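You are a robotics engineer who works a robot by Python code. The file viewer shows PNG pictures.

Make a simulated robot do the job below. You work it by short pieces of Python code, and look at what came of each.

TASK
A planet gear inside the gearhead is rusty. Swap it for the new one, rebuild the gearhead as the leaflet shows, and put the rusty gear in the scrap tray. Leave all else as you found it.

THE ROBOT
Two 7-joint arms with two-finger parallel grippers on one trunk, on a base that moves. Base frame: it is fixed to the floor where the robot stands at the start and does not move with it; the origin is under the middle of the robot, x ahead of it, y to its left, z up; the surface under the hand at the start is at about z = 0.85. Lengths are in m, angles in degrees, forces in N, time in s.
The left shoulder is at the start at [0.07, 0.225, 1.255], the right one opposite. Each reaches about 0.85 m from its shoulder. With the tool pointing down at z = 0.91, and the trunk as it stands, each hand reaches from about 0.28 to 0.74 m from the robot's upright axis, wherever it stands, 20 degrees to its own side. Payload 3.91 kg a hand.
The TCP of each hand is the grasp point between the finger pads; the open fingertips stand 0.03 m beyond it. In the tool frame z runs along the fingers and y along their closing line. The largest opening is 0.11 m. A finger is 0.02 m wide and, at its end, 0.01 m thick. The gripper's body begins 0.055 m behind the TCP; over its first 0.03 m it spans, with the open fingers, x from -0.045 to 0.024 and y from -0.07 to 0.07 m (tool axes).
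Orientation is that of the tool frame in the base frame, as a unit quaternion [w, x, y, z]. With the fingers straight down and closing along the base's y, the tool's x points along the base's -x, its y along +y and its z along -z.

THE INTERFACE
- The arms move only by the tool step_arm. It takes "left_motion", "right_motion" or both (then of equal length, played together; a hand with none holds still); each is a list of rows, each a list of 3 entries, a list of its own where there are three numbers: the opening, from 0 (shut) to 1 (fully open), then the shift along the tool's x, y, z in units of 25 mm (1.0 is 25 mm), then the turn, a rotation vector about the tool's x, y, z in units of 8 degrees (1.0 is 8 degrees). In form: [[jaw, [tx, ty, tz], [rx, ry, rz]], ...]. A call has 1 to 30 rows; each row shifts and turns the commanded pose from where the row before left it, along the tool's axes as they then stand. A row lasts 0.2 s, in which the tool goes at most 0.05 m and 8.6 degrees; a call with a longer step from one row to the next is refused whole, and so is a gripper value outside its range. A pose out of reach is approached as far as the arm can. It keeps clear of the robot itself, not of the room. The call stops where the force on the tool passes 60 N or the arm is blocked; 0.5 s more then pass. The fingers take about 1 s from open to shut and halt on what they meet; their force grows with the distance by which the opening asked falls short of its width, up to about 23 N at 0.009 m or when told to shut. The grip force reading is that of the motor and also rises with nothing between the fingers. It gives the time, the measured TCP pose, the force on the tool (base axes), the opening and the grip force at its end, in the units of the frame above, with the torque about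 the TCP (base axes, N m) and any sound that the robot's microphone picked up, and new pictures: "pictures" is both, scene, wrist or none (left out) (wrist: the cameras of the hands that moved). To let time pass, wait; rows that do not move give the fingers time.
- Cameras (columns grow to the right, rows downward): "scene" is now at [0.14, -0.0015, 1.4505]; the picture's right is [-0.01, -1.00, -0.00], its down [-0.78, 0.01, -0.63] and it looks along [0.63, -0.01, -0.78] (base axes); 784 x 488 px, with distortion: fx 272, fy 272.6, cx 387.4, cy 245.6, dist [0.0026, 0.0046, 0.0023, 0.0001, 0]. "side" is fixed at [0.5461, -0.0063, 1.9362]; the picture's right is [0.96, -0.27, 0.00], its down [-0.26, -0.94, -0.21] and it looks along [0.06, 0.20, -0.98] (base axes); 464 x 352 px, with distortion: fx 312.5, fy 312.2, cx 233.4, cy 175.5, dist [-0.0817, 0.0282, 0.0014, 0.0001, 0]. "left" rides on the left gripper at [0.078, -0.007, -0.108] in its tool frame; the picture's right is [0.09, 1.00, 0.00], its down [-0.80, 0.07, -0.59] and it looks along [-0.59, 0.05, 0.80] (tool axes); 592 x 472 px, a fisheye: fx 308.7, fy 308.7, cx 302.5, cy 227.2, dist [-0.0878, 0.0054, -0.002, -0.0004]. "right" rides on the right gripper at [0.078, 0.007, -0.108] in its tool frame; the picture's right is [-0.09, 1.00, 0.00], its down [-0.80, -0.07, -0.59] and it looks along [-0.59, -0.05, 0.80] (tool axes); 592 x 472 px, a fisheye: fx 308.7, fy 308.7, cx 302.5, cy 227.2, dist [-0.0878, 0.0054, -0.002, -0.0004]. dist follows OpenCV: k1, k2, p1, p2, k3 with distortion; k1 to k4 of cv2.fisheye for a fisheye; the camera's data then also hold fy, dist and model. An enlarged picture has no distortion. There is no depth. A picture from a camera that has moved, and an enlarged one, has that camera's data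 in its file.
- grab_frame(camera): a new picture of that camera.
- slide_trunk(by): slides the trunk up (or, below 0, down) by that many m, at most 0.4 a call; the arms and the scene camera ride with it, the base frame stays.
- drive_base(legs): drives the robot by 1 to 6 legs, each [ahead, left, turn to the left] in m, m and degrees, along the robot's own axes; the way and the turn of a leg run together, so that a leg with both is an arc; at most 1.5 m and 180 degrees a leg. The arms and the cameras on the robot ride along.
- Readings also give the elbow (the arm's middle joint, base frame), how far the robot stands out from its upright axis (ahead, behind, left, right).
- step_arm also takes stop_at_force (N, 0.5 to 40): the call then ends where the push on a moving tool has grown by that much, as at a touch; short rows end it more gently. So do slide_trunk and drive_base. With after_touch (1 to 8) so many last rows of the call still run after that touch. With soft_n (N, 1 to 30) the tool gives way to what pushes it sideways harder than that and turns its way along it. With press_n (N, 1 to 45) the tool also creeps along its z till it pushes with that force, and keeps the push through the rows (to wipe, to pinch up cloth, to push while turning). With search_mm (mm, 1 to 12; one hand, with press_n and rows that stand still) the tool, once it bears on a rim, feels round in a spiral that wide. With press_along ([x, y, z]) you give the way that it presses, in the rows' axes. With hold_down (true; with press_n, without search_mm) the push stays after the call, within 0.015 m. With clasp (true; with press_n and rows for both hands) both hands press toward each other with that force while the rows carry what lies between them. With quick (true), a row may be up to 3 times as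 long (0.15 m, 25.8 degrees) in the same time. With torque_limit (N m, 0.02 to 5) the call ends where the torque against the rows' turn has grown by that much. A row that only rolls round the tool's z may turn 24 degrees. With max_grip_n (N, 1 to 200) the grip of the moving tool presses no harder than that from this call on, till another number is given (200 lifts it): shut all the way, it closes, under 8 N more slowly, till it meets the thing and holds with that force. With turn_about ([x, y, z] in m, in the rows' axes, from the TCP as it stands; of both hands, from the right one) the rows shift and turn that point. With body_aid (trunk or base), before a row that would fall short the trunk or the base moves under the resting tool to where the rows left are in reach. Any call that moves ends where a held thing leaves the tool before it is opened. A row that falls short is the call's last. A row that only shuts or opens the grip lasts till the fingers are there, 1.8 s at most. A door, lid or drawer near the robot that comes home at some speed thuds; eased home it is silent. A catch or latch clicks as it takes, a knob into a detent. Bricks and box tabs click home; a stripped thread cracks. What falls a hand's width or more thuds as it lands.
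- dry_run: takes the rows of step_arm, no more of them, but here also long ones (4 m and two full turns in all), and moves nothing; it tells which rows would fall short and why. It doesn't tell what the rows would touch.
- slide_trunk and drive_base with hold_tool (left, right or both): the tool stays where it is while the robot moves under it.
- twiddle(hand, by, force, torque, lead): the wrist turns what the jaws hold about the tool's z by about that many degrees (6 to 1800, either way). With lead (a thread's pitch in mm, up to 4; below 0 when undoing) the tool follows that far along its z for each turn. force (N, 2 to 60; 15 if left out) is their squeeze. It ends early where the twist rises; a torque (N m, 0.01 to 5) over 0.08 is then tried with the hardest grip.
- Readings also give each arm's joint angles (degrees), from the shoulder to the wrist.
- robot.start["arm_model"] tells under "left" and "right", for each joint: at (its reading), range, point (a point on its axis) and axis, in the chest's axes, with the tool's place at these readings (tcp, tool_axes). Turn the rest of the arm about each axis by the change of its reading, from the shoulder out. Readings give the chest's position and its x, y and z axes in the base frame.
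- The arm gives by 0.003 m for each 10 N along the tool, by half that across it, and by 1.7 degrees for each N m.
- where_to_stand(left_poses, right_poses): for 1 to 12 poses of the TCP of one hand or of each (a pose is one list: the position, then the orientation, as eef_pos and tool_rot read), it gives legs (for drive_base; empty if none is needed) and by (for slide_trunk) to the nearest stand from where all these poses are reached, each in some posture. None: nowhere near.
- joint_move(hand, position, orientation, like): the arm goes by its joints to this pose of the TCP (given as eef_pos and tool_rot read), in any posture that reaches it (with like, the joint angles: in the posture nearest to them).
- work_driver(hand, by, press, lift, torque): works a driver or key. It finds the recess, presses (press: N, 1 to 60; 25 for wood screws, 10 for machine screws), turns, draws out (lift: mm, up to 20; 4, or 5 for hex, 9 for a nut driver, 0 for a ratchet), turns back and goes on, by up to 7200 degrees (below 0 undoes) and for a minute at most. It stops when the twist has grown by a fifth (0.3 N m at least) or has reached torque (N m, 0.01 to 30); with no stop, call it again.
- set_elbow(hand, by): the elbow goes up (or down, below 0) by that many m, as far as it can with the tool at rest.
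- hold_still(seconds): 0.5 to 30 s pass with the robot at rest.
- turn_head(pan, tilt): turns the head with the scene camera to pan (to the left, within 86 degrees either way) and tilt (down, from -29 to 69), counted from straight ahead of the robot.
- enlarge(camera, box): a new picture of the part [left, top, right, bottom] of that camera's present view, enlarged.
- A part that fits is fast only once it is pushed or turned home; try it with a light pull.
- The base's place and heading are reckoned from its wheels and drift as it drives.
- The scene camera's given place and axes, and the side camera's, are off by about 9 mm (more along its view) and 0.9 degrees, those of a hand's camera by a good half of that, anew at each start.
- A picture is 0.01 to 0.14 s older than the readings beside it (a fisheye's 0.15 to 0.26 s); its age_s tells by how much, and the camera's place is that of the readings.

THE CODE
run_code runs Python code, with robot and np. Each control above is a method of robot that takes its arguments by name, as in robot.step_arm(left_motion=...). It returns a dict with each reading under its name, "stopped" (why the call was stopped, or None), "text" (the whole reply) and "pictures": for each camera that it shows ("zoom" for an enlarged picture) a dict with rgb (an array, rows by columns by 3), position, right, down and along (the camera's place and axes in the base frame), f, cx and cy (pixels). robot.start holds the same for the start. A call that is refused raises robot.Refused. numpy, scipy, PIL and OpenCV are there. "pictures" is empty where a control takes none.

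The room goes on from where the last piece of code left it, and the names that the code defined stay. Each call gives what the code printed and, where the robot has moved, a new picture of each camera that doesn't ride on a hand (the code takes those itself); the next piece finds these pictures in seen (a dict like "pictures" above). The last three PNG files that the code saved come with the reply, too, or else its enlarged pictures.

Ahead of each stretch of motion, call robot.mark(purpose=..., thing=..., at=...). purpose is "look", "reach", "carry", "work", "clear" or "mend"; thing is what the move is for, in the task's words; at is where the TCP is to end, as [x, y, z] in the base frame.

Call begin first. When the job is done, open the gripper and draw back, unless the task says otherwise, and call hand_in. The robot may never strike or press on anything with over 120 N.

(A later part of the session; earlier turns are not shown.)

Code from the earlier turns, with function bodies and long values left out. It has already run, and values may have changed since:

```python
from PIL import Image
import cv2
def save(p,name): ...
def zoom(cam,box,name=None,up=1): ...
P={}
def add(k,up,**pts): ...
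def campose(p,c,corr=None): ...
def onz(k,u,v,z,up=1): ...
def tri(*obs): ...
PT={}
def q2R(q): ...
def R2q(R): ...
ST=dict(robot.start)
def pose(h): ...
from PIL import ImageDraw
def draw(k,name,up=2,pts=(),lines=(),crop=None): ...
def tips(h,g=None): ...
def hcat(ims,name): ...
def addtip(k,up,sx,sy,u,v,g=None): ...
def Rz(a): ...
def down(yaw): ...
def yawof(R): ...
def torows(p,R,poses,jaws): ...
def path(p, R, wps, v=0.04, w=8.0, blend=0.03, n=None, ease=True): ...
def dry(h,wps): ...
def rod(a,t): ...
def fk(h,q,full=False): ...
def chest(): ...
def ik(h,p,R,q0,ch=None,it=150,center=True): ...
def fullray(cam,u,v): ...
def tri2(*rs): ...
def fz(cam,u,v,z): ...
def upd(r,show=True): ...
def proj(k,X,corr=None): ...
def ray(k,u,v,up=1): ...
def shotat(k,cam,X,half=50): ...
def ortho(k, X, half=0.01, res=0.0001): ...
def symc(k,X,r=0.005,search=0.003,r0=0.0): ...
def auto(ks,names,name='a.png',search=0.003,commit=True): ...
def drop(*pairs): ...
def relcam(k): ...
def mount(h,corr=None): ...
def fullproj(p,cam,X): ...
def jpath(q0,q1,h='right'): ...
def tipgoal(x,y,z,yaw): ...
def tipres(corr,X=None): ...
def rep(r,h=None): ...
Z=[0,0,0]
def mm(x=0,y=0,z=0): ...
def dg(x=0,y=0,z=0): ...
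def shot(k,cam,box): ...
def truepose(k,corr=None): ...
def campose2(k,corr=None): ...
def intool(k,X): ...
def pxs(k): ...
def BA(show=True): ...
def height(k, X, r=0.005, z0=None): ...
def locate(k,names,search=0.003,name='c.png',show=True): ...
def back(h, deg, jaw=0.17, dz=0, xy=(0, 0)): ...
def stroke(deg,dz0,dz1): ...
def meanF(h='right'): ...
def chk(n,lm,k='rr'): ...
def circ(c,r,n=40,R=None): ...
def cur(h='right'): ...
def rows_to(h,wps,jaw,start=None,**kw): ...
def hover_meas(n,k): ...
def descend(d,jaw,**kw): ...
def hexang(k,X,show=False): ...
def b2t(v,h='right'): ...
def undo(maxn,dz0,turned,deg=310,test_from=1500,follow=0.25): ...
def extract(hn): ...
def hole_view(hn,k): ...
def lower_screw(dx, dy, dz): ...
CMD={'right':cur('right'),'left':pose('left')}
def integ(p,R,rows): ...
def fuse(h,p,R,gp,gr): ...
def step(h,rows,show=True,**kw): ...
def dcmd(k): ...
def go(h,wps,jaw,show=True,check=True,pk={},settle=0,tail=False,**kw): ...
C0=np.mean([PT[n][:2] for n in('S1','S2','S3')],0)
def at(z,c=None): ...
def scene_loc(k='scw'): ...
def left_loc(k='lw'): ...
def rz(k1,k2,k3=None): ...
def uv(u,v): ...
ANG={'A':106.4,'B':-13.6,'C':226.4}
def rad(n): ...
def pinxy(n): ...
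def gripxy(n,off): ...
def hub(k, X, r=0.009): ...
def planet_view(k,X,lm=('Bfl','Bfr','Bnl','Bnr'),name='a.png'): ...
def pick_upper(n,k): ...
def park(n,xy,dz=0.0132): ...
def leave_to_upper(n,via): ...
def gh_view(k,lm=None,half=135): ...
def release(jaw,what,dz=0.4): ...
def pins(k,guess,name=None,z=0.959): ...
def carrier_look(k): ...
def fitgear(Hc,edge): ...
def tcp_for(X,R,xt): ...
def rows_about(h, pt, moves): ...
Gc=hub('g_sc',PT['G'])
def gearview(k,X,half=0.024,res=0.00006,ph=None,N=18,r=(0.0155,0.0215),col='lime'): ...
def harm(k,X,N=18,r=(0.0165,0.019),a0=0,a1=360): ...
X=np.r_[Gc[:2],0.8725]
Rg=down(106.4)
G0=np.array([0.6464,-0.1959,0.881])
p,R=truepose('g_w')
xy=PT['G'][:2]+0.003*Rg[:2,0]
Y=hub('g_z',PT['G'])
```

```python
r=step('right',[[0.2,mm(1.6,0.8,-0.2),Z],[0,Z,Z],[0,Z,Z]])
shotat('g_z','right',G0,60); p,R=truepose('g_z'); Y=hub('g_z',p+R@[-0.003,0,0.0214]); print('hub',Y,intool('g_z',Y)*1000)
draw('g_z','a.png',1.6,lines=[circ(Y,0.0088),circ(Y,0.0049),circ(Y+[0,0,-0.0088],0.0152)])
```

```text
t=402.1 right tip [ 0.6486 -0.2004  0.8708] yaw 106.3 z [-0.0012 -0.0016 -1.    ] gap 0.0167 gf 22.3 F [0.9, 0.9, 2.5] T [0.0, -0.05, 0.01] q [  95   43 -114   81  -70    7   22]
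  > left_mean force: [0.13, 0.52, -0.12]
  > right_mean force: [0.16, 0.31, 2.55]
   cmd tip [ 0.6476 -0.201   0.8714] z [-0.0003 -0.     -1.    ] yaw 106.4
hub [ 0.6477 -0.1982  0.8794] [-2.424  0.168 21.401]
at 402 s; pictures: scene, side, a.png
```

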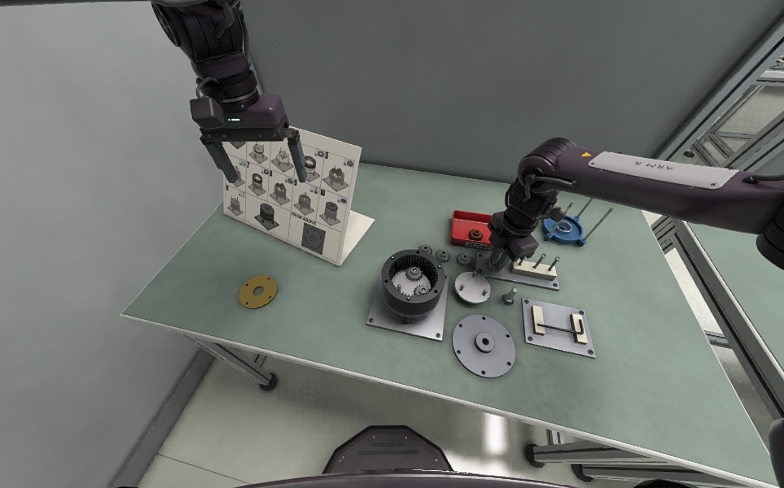

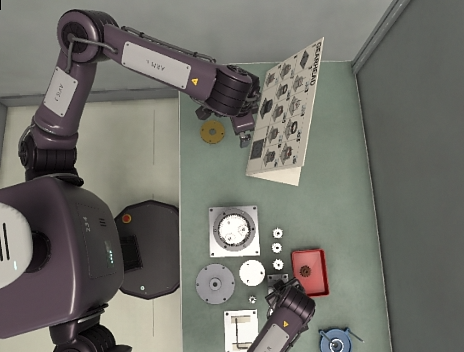

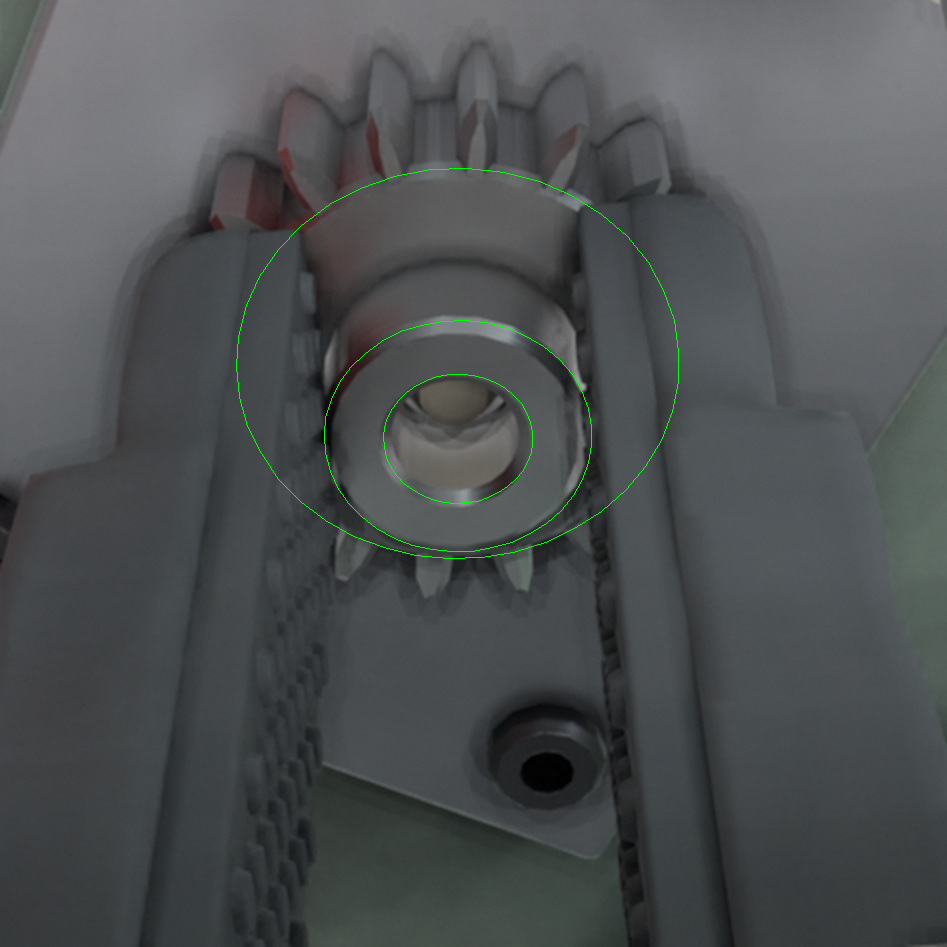

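```python
HT=np.array([-0.0025,0.0001,0.0214])
p,R=CMD['right']
tgt=np.r_[pinxy('A')-0.001*rad('A'),0]
q=tcp_for(tgt,Rg,HT)
robot.mark(purpose='carry',thing='new gear',at=[q[0],q[1],0.956])
r=step('right',[[0,mm(z=-a),Z] for a in (1.5,3,4,5)],show=False); print(r['stopped'],ST['right_ft_force'])
p,R=CMD['right']
go('right',[(p+[0,0,0.05],Rg),(np.array([p[0]-0.02,p[1]+0.05,1.02]),Rg),(np.array([q[0]+0.01,q[1]-0.03,1.03]),Rg),tipgoal(q[0],q[1],0.979,106.4)],0,tail=True,settle=2)
gh_view('i_w'); p,R=truepose('i_w'); shotat('i_z','right',p+R@[0,0,0.035],70); Y=hub('i_z',p+R@HT); print('hub',Y,intool('i_z',Y)*1000,'vs pin',(Y[:2]-pinxy('A'))*1000)
draw('i_z','a.png',1.6,lines=[circ(Y,0.0088),circ(Y,0.0049),circ(Y+[0,0,-0.0088],0.0152),circ(at(0.962),0.046)]); draw('i_w','b.png',1.6)
```

```text
None [-0.2, 0.0, -0.8]
t=407.4 right tip [0.5513 0.0515 0.9782] yaw 106.3 z [ 0.0016 -0.0012 -1.    ] gap 0.0167 gf 22.8 F [-0.5, 0.1, -0.6] T [0.0, 0.01, 0.0] q [ 113   16 -113  102  -70   18   69]
  > left_mean force: [0.08, 0.03, -0.09]
  > right_mean force: [-0.12, -0.05, -0.7]
   cmd tip [0.55   0.0509 0.9789] z [ 0.0002 -0.0001 -1.    ] yaw 106.4
locate i_w corr [-2.1  0.9  0.4] [0.08 0.06 0.11] R1:1.4 R2:0.8 R3:1.0 T3:0.7 Bfr:0.2 Bnr:1.8 tip [0.5492 0.0524 0.9786] z [ 0.0006  0.0003 -1.    ]
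true-cmd (tip) mm [-0.8  1.5 -0.3] rot [ 0.02 -0.02 -0.01]
hub [0.5485 0.0544 0.9872] [-2.184   0.0886 21.4   ] vs pin [-0.3544  0.2838]
at 407 s; pictures: scene, side, a.png, b.png
```

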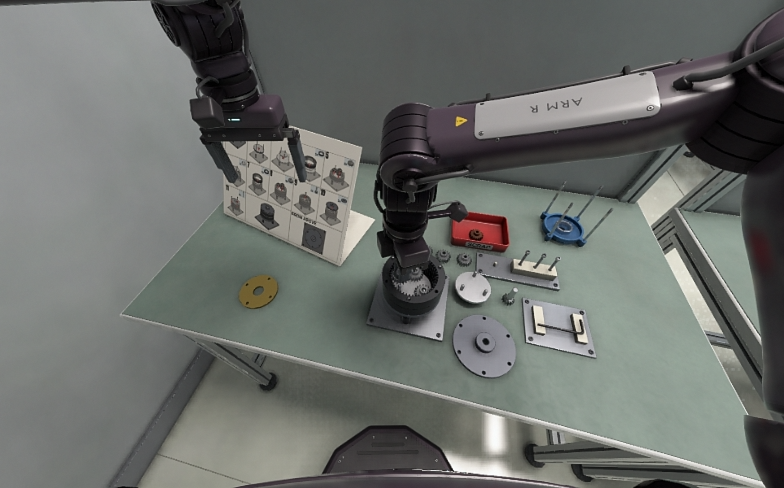

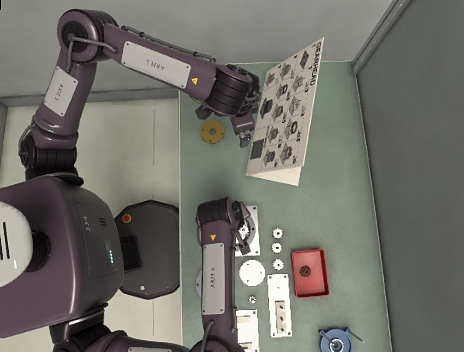

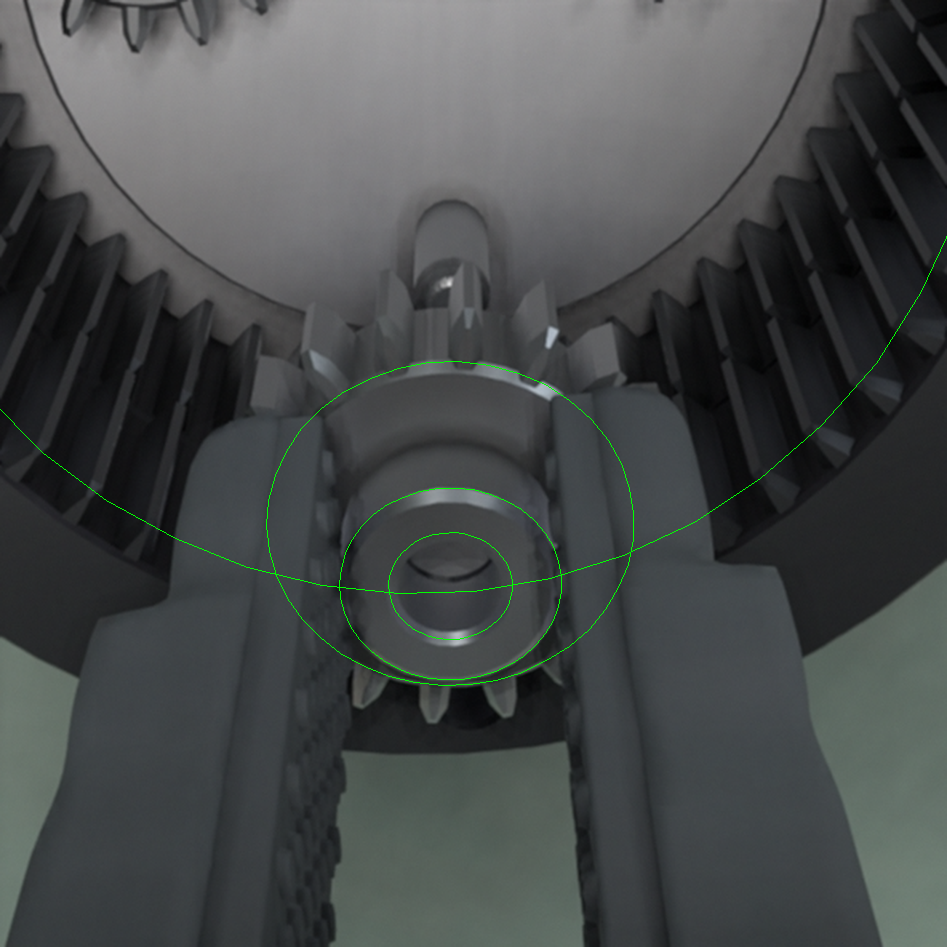

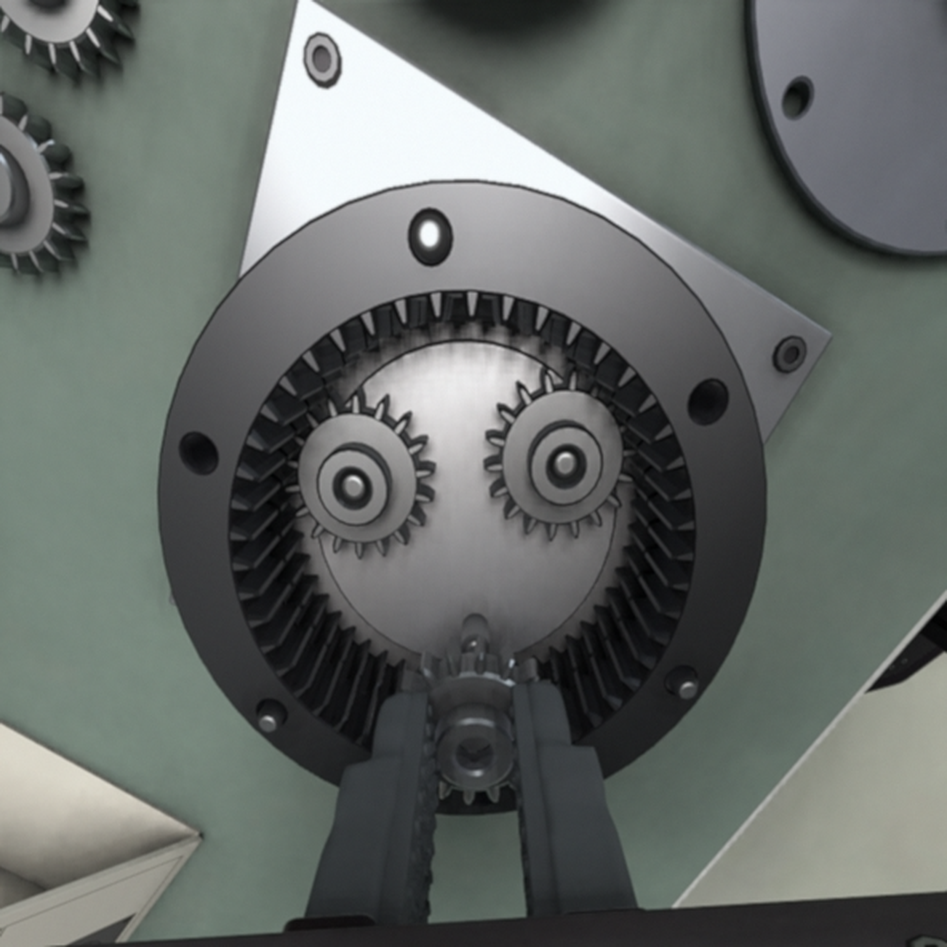

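```python
Xg=Y+[0,0,-0.0088]
t1=gearview('i_z',Xg,ph=16.4)
t2=gearview('i_w',at(0.962),0.056,0.00014,ph=106.4,N=48,r=(0.046,0.053))
hcat([t1,t2],'a.png')
for n in 'BC': print(n,(symc('i_w',np.r_[pinxy(n),0.932],0.0028,0.003)[:2]-pinxy(n))*1000, harm('i_w',np.r_[pinxy(n),0.9255],r=(0.016,0.018),a0=ANG[n]+100,a1=ANG[n]+260))
print(harm('i_w',at(0.962),48,(0.048,0.05),a0=-118.6,a1=-28.6),106.4%7.5)
```

```text
B [-0.3 -0.5] (np.float64(15.59232174649746), np.float64(0.09404588469252342))
C [ 0.25 -0.7 ] (np.float64(1.446132587265226), np.float64(0.08337994691435638))
(np.float64(1.2594680814070152), np.float64(0.17547071732602143)) 1.4000000000000057
at 407 s; pictures: a.png
```

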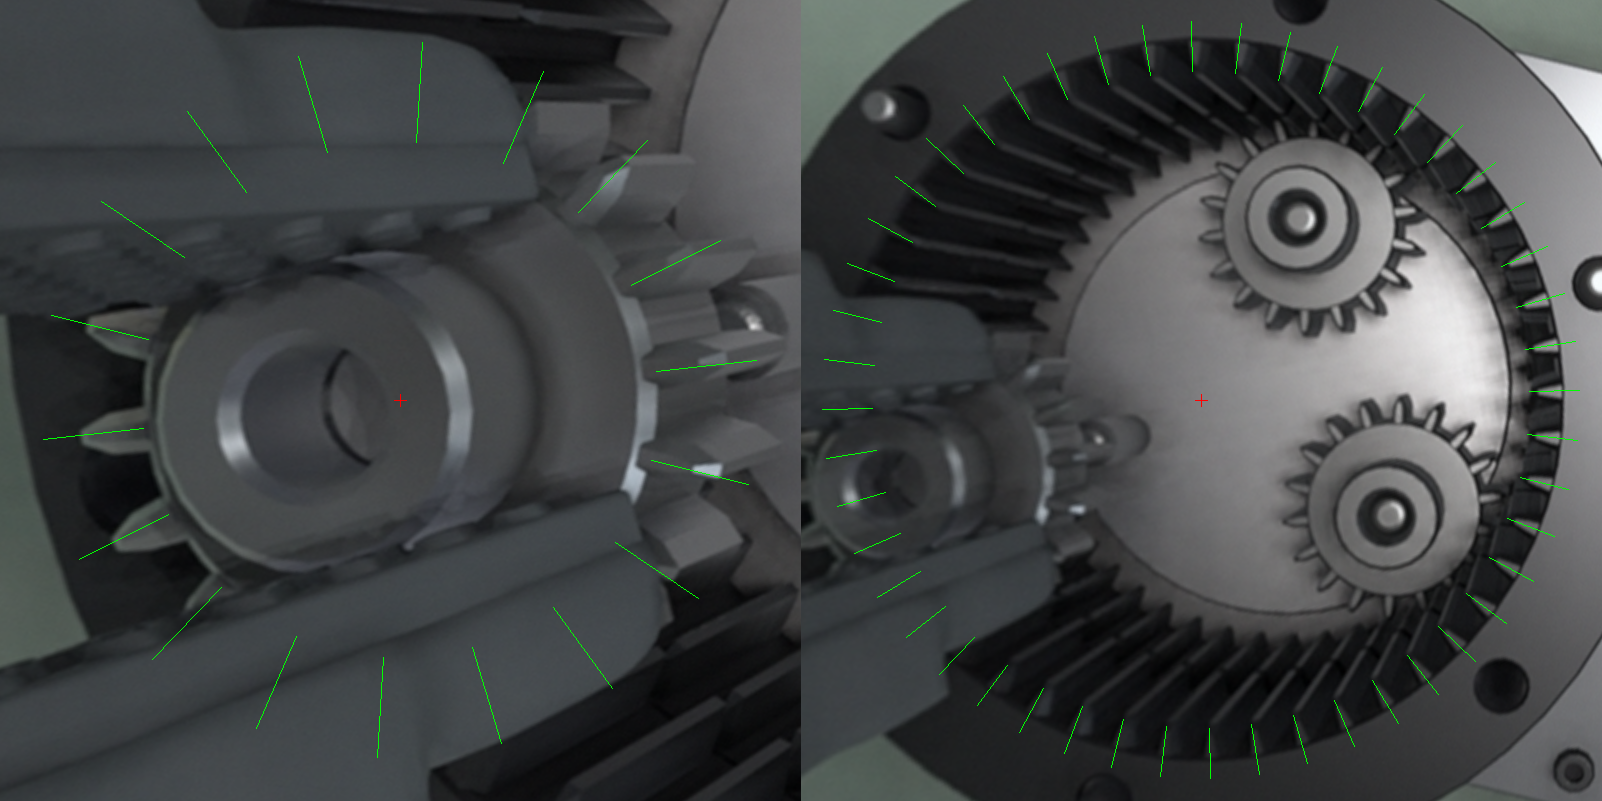

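```python
HT=np.array([-0.0023,0.0001,0.0214]); PA=np.array([0.5487,0.0536])
p,R=truepose('i_w'); fuse('right',p,R,0.6,0.3)
q=tcp_for(np.r_[PA-0.0008*rad('A'),0],Rg,HT); p,R=CMD['right']
d=R.T@(np.r_[q[:2],p[2]]-p)*1000; print(d)
rows=[[0,mm(d[0],d[1],2.5),Z],[0,mm(z=3),Z],[0,mm(z=3),Z]]+[[0,mm(z=4),Z]]*5+[[0,mm(z=3),Z],[0,Z,Z],[0,Z,Z]]
r=step('right',rows,stop_at_force=3)
def ins_view(k,HT,pin):
    gh_view(k+'_w'); p,R=truepose(k+'_w'); shotat(k+'_z','right',p+R@[0,0,0.035],70); Y=hub(k+'_z',p+R@HT); print('hub',Y,intool(k+'_z',Y)*1000,'vs pin',(Y[:2]-pin)*1000)
    draw(k+'_z','a.png',1.6,lines=[circ(Y,0.0088),circ(Y,0.0049),circ(Y+[0,0,-0.0088],0.0152),circ(at(0.962),0.046)]); return Y
Y=ins_view('i',HT,PA)
```

```text
[1.124  0.1519 0.0001]
t=409.6 right tip [0.55   0.0472 0.9558] yaw 106.4 z [ 0. -0. -1.] gap 0.0167 gf 23.1 F [0.3, 0.5, -0.8] T [0.04, 0.02, 0.02] q [ 111   16 -115  102  -67   16   69]
  > stopped in row 9 (right hand): the force on the tool changed by as much as was asked; the commanded pose now lies on the row's line, as far along as the tool got
   cmd tip [0.5497 0.0507 0.9559] z [ 0.0003 -0.     -1.    ] yaw 106.4
locate i_w corr [-0.7  0.3 -0.1] [ 0.1  -0.01  0.01] R1:0.6 R2:0.4 R3:1.2 T3:0.8 Bfr:0.3 Bnr:1.6 tip [0.5493 0.0476 0.9557] z [ 0.0002  0.0017 -1.    ]
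true-cmd (tip) mm [-0.4 -3.1 -0.1] rot [0.1  0.01 0.05]
hub [0.5484 0.0495 0.9643] [-2.1026  0.3146 21.3995] vs pin [-0.3299 -4.0913]
at 410 s; pictures: scene, side, a.png
```

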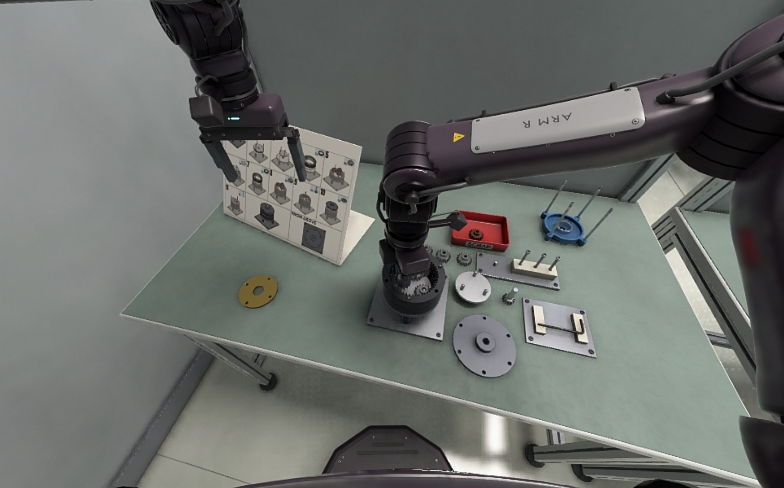

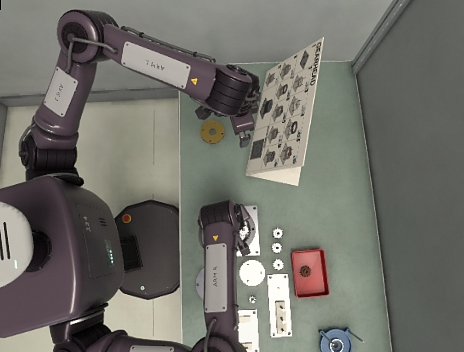

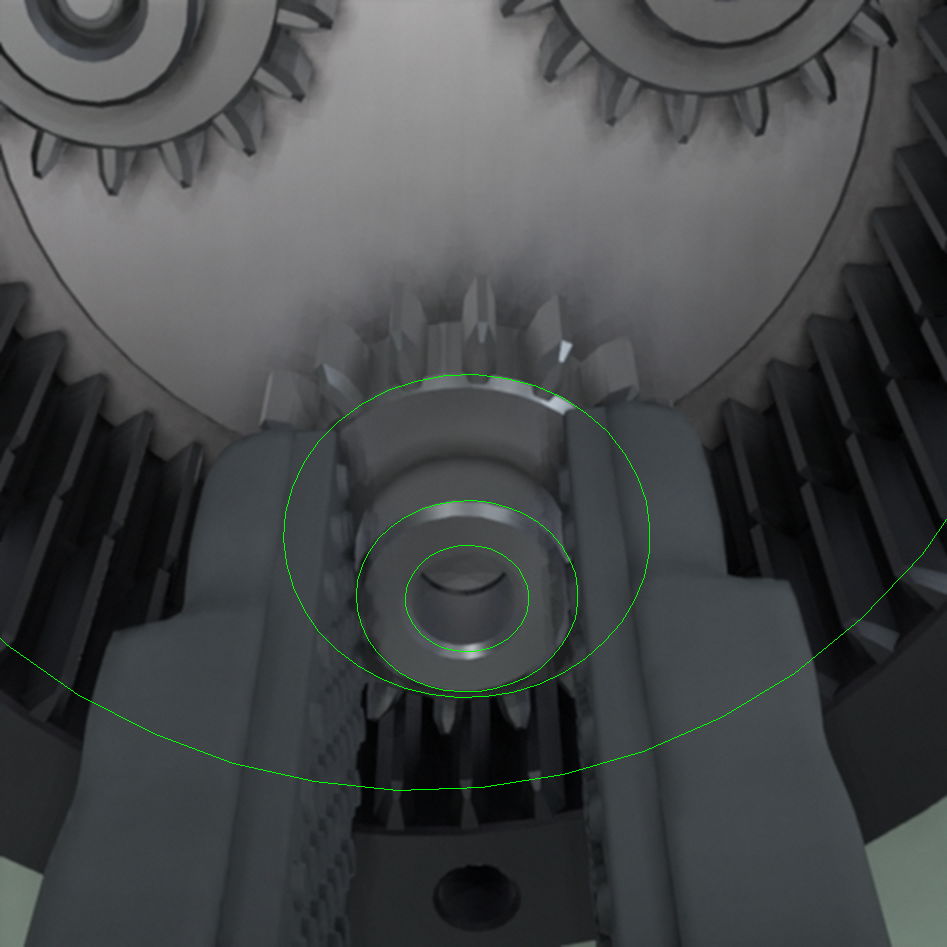

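```python
print(r['text'][:900])
def unwrap(k,a0,a1,z0=0.905,z1=0.97,r=0.046,res=0.0001):
    th=np.arange(np.radians(a0),np.radians(a1),res/r); zs=np.arange(z1,z0,-res)
    T,ZZ=np.meshgrid(th,zs); W=np.stack([C0[0]+r*np.cos(T),C0[1]+r*np.sin(T),ZZ],-1)
    uv=proj(k,W).astype('float32'); im=cv2.remap(P[k]['rgb'],uv[...,0],uv[...,1],cv2.INTER_CUBIC)
    im=(255*(im/255.)**0.55).astype('uint8'); t=Image.fromarray(im); d=ImageDraw.Draw(t)
    for z in np.arange(0.91,0.97,0.01): v=(z1-z)/res; d.line([0,v,20,v],fill='red'); d.text((22,v-5),'%.2f'%z,fill='red')
    for a in 106.4+7.5*np.arange(-48,48):
        if a0<a<a1: u=np.radians(a-a0)*r/res; d.line([u,0,u,40],fill='lime'); d.line([u,t.height-40,u,t.height],fill='lime')
    return t
shotat('u1','right',np.r_[C0+0.046*np.array([np.cos(np.radians(55)),np.sin(np.radians(55))]),0.94],55)
shotat('u2','right',np.r_[C0+0.046*np.array([np.cos(np.radians(160)),np.sin(np.radians(160))]),0.94],55)
hcat([unwrap('u1',20,90),unwrap('u2',125,195)],'a.png')
hcat([draw('u1',None,1.3),draw('u2',None,1.3)],'b.png')
shotat('u3','scene',np.r_[PA,0.95],28); draw('u3','c.png',1.6)
```

```text
time: 409.6
left_eef_pos: [0.6421, 0.2863, 1.1728]
left_tool_rot: [-0.001, 0.0, 1.0, 0.0]
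left_ft_force: [0.2, -0.6, 0.8]
left_wrist_torque: [0.0, 0.04, -0.01]
left_finger_gap: 0.1097
left_gripper_force: 0.0
left_joint angles: [134.4, 28.2, -125.5, 84.0, -83.9, 38.9, 135.7]
left_elbow: [0.384, 0.4313, 1.4325]
right_eef_pos: [0.55, 0.0472, 0.9858]
right_tool_rot: [0.0, 0.801, -0.599, 0.0]
right_ft_force: [0.3, 0.5, -0.8]
right_wrist_torque: [0.04, 0.02, 0.02]
right_finger_gap: 0.0167
right_gripper_force: 23.1
right_joint angles: [111.2, 15.8, -114.8, 102.4, -67.4, 15.8, 69.0]
right_elbow: [0.4547, -0.2082, 1.3514]
right joints allow a turn about the tool's z of: [110.0, -260.0]
trunk travel left (down, up): [-0.746, 0.194]
robot x, y, heading: [0.104, 0.0798, -0.3]
stands out: [0.588, 0.265, 0.434, 0.355]
chest position: [0.1124, 0.0817, 1.2513]
chest axes: [[1.0, -0.0004, -0.0045], [0.00
at 410 s; pictures: a.png, b.png, c.png
```

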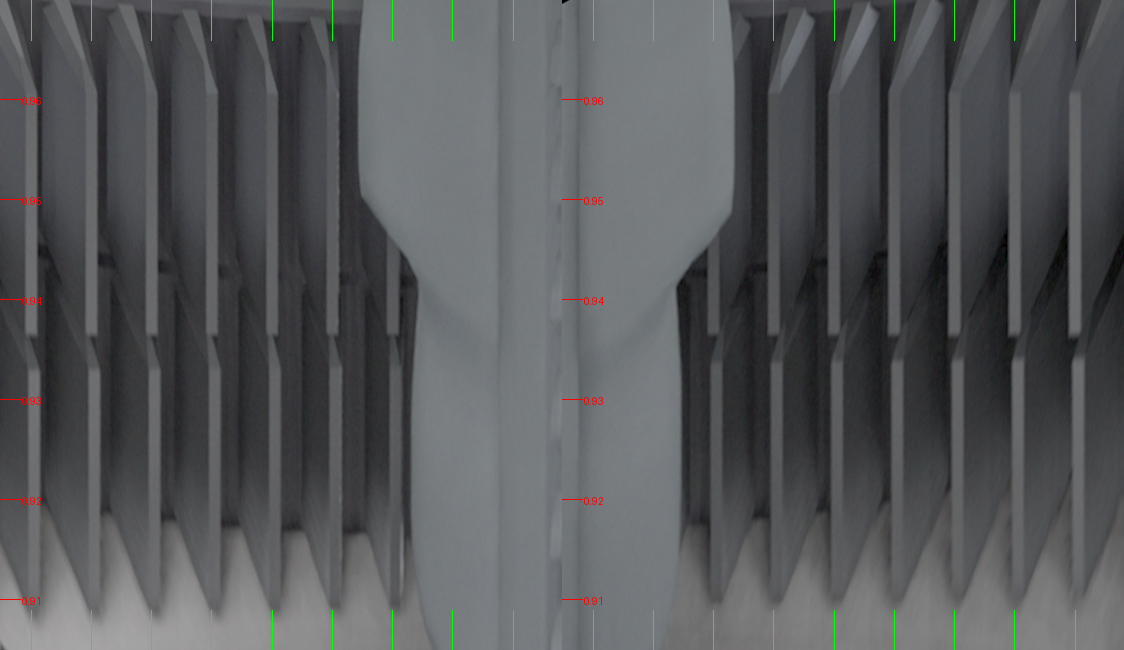

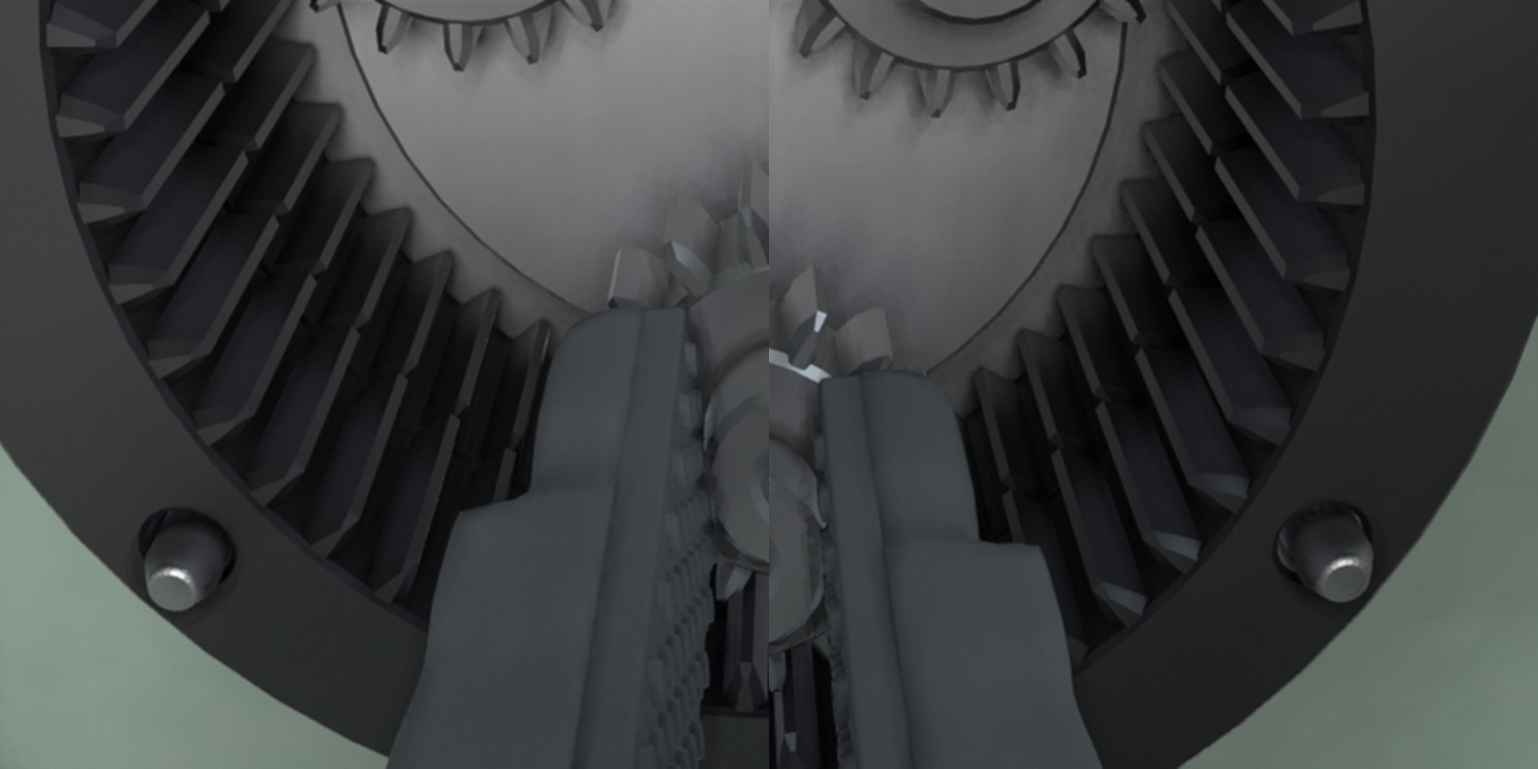

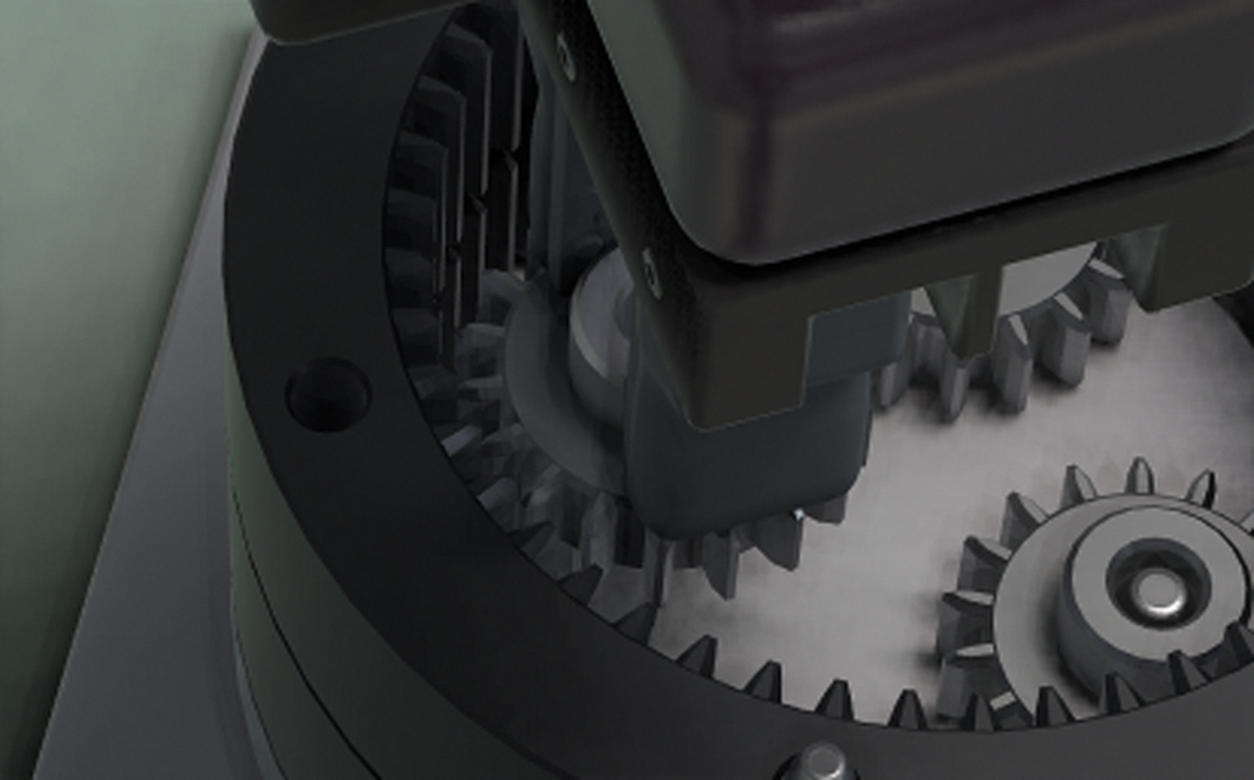

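```python
r=step('right',[[0,mm(z=1.5),Z],[0,mm(z=2.5),Z],[0,mm(z=2.5),Z],[0,mm(z=1.5),Z],[0,mm(z=0.5),Z],[0,Z,Z],[0,Z,Z]],stop_at_force=4)
Y=ins_view('i',HT,PA)
```

```text
t=411.2 right tip [0.5508 0.0486 0.9463] yaw 106.4 z [ 0. -0. -1.] gap 0.0166 gf 22.2 F [-0.8, -0.5, 0.2] T [-0.01, 0.03, -0.02] q [ 110   15 -115  102  -67   15   69]
  > left_mean force: [-0.07, 0.01, 0.31]
  > right_mean force: [0.36, -0.09, -1.09]
   cmd tip [0.5498 0.0505 0.9473] z [ 0.0003 -0.     -1.    ] yaw 106.4
locate i_w corr [-0.8 -0.1 -0. ] [ 0.08 -0.03 -0.  ] R1:0.7 R2:0.5 R3:1.1 T3:0.7 Bfr:0.4 Bnr:1.4 tip [0.55   0.0485 0.9463] z [ 0.0004  0.0014 -1.    ]
true-cmd (tip) mm [ 0.2 -2.  -1. ] rot [ 0.08 -0.01  0.03]
hub [0.5492 0.0504 0.9549] [-2.0264  0.2328 21.3996] vs pin [ 0.5072 -3.2128]
at 411 s; pictures: scene, side, a.png
```

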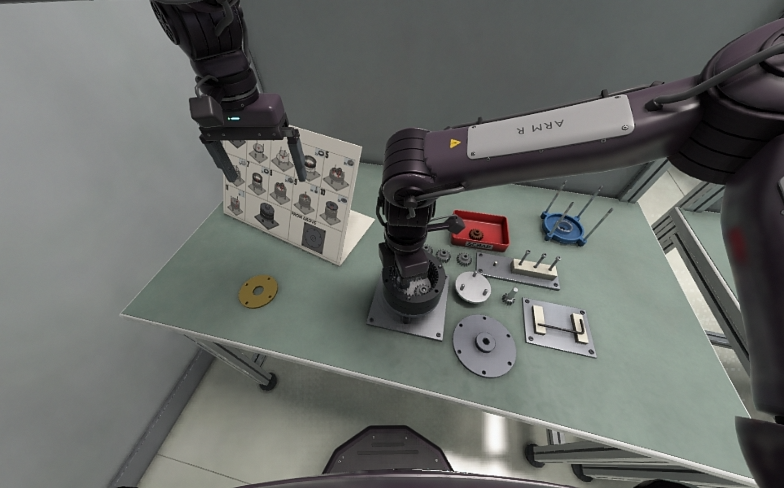

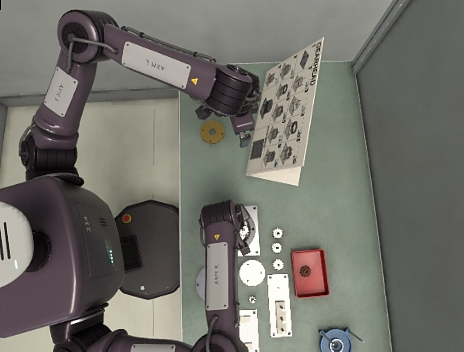

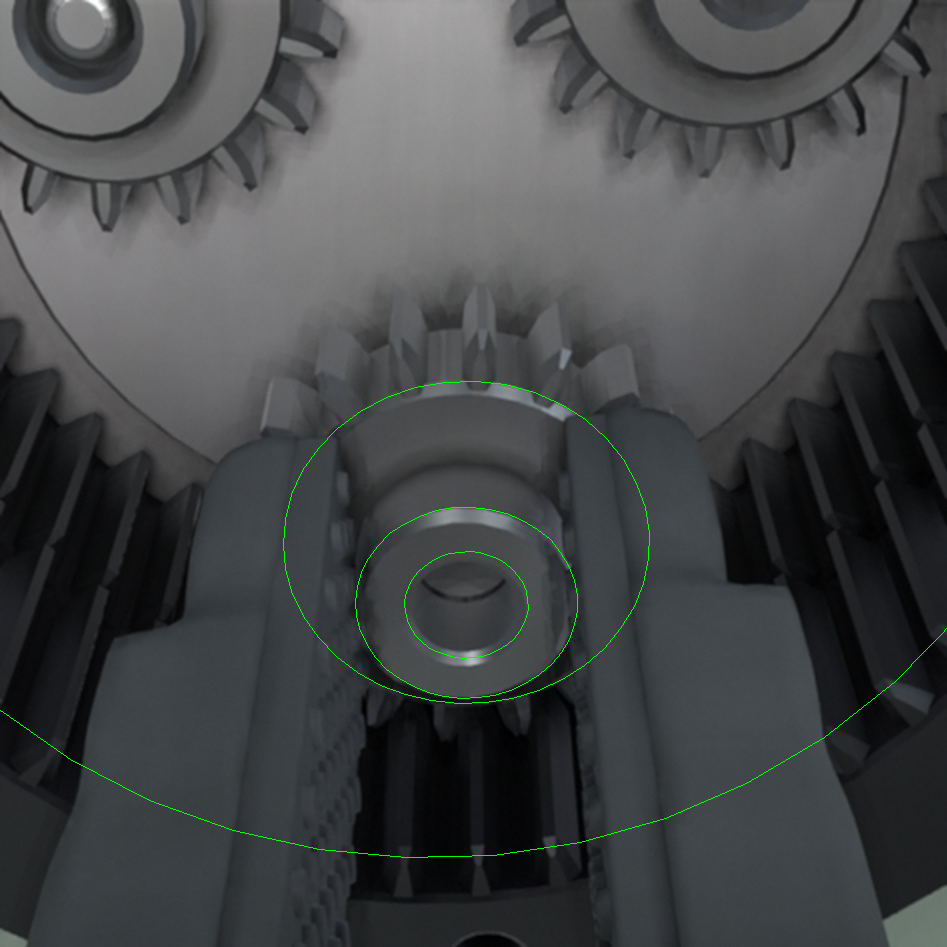

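```python
p,R=truepose('i_w'); CMD['right']=(p.copy(),CMD['right'][1])
r=step('right',[[0,mm(-1.3,0,0.3),Z],[0,mm(-1.3,0,0.5),Z],[0,mm(0,0,0.4),Z],[0,Z,Z],[0,Z,Z]],stop_at_force=4)
Y=ins_view('i',HT,PA)
```

```text
t=412.4 right tip [0.5496 0.0525 0.9456] yaw 106.4 z [ 0.0032 -0.0024 -1.    ] gap 0.0166 gf 23.1 F [2.3, -0.7, -1.9] T [0.0, -0.08, -0.04] q [ 110   15 -115  102  -67   14   69]
  > left_mean force: [0.29, -0.1, 0.41]
  > right_mean force: [2.17, -0.59, -0.63]
   cmd tip [0.5493 0.051  0.9451] z [ 0.0003 -0.     -1.    ] yaw 106.4
locate i_w corr [-0.3 -1.9 -0.3] [ 0.18 -0.   -0.  ] R1:0.6 R2:0.4 R3:1.1 T3:0.7 Bnr:1.0 tip [0.5493 0.0507 0.9453] z [ 0.0032  0.0007 -1.    ]
true-cmd (tip) mm [ 0.  -0.3  0.2] rot [ 0.04 -0.17 -0.04]
hub [0.5485 0.0526 0.9539] [-2.0121  0.1844 21.3998] vs pin [-0.1785 -1.0444]
at 412 s; pictures: scene, side, a.png
```

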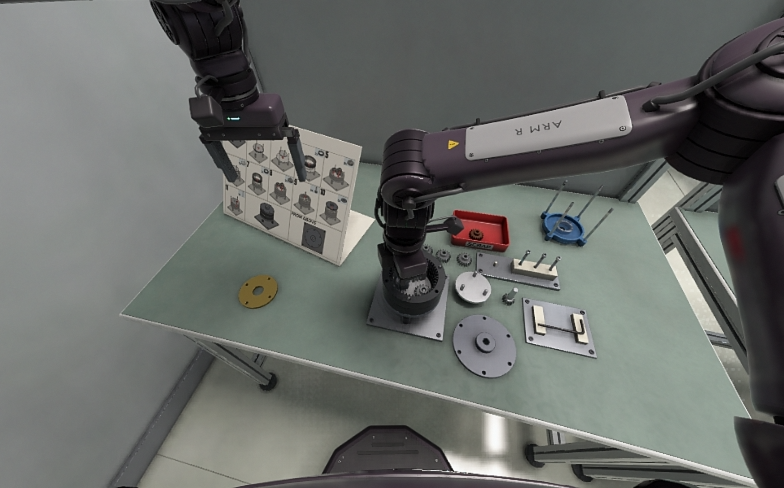

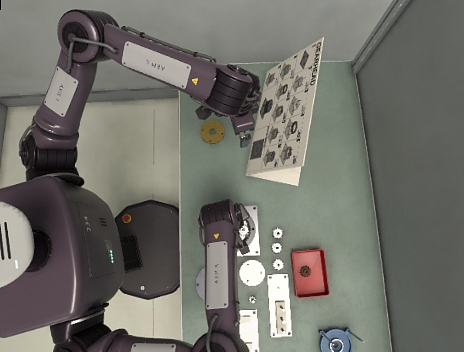

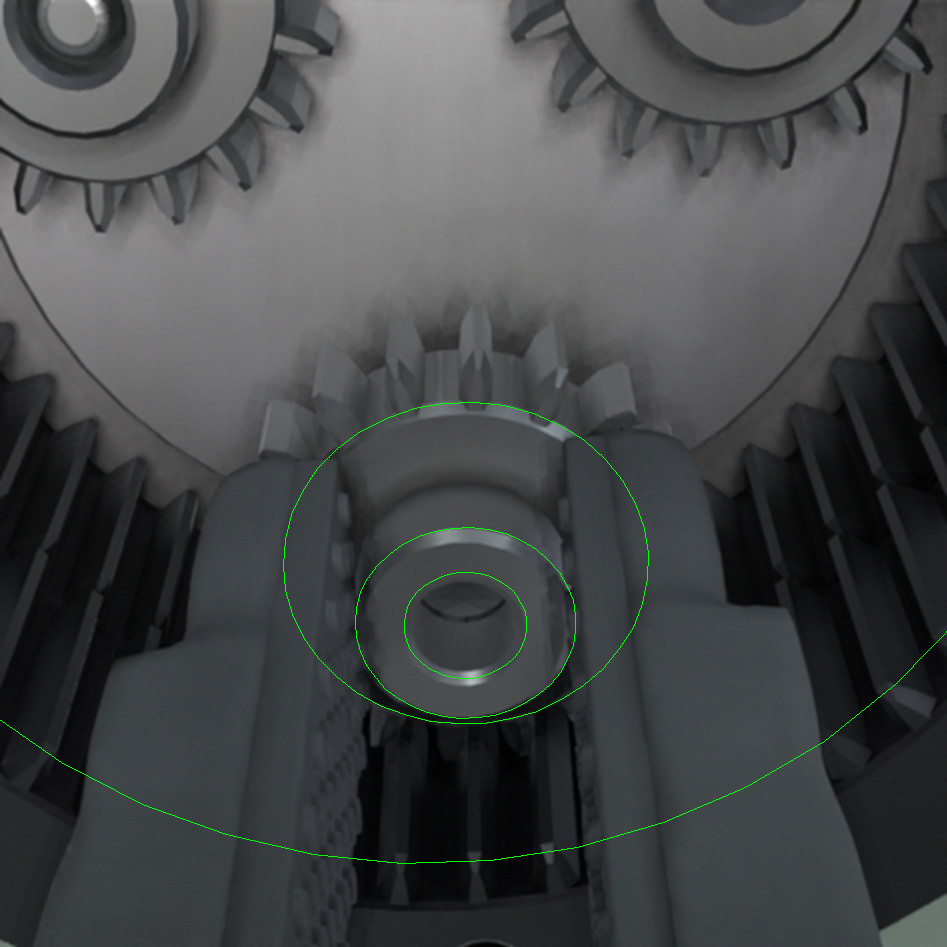

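```python
r=step('right',[[0,mm(-0.2,-0.3,1.0),dg(z=1.0)]]+[[0,mm(z=1.5),Z]]*4+[[0,mm(z=2),Z]]*2+[[0,Z,Z]]*2,stop_at_force=5)
Y=ins_view('i',HT,PA)
```

```text
t=414.4 right tip [0.5505 0.0513 0.9335] yaw 105.8 z [ 0.0044 -0.0008 -1.    ] gap 0.0161 gf 22.6 F [2.1, 0.5, -0.3] T [0.01, -0.1, -0.07] q [ 109   15 -116  101  -66   13   70]
  > left_mean force: [-0.27, 0.11, 0.29]
  > right_mean force: [2.38, 0.31, -0.55]
   cmd tip [0.5496 0.0513 0.934 ] z [ 0.0008 -0.0001 -1.    ] yaw 105.4
locate i_w corr [-0.6 -0.2  0.6] [ 0.15  0.02 -0.09] R1:3.7 R2:0.8 R3:1.3 T3:0.7 Bnr:0.7 tip [0.5499 0.0512 0.9341] z [ 0.0041  0.0019 -1.    ]
true-cmd (tip) mm [ 0.3 -0.1  0. ] rot [ 0.11 -0.19  0.32]
hub [0.5491 0.0528 0.9427] [-1.7842  0.2975 21.3988] vs pin [ 0.3692 -0.8104]
at 414 s; pictures: scene, side, a.png
```

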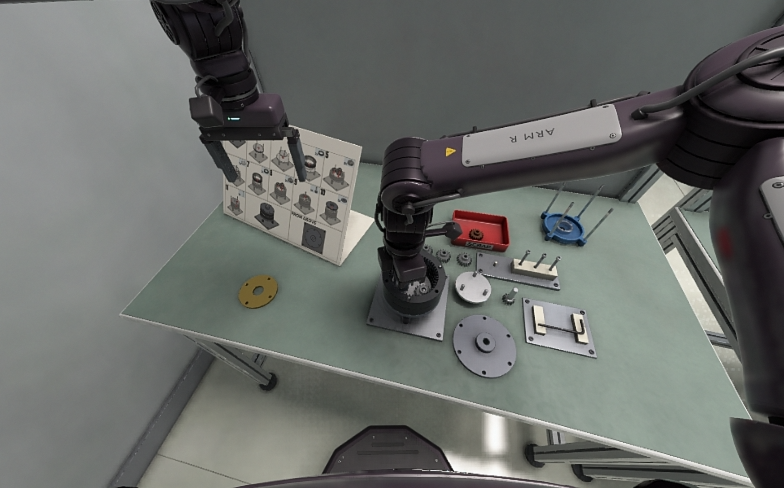

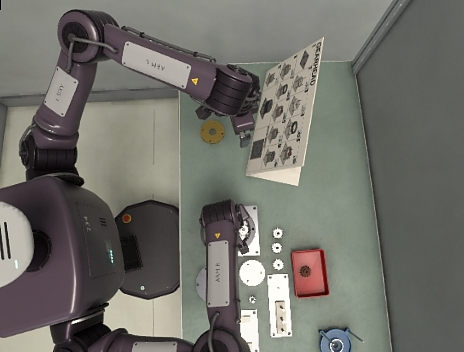

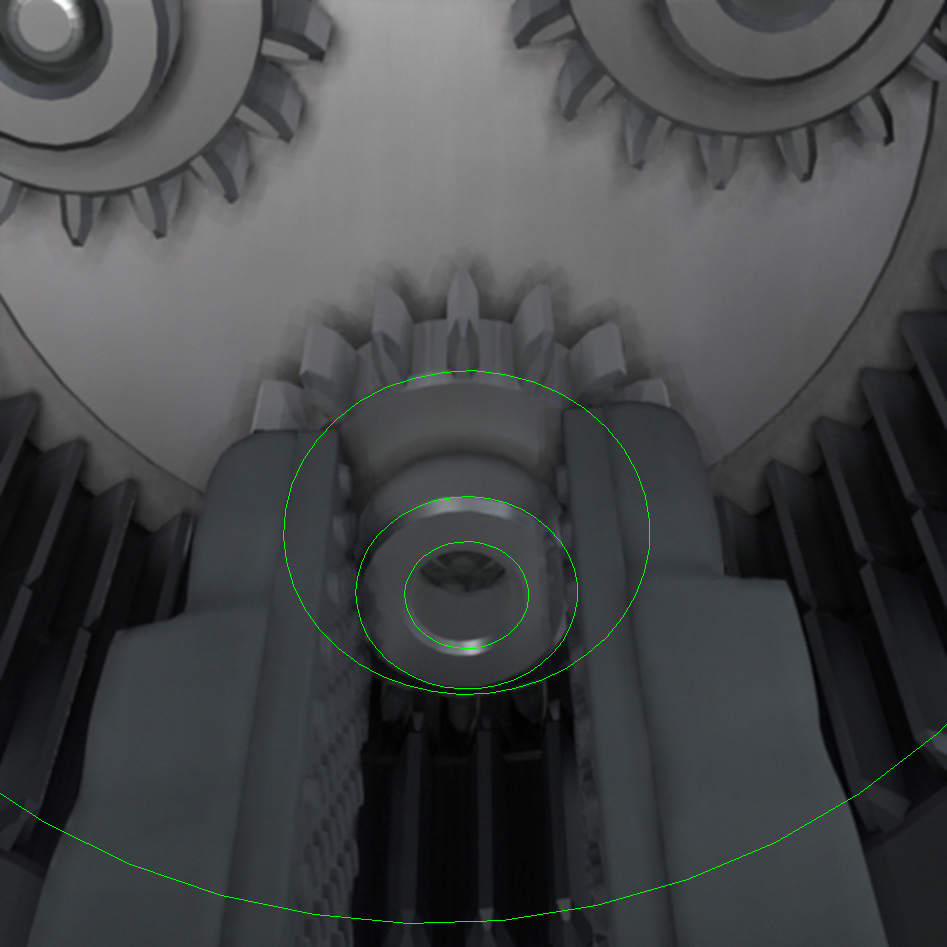

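```python
r=step('right',[[0,mm(z=1.5),dg(z=1.2)],[0,mm(z=2),dg(z=1.2)]]+[[0,mm(z=2),Z]]*2+[[0,mm(z=1.2),Z]]*4+[[0,Z,Z]],stop_at_force=4)
Y=ins_view('i',HT,PA)
```

```text
t=416.6 right tip [0.5492 0.0511 0.9257] yaw 103.1 z [ 0.0016 -0.0012 -1.    ] gap 0.0161 gf 23.2 F [0.5, 0.1, -1.9] T [0.02, 0.0, -0.03] q [ 107   15 -116  101  -66   12   72]
  > stopped in row 8 (right hand): the force on the tool changed by as much as was asked; the commanded pose now lies on the row's line, as far along as the tool got
   cmd tip [0.5496 0.0512 0.9257] z [ 0.0008 -0.0001 -1.    ] yaw 103.0
locate i_w corr [-0.3 -0.2  0.3] [ 0.16 -0.08 -0.08] R2:0.7 R3:1.6 T3:0.8 Bnr:0.9 tip [0.549 0.051 0.926] z [ 0.003   0.0016 -1.    ]
true-cmd (tip) mm [-0.6 -0.3  0.3] rot [ 0.1  -0.13 -0.04]
hub [0.5486 0.0527 0.9346] [-1.7566 -0.0311 21.4   ] vs pin [-0.0956 -0.9399]
at 417 s; pictures: scene, side, a.png
```

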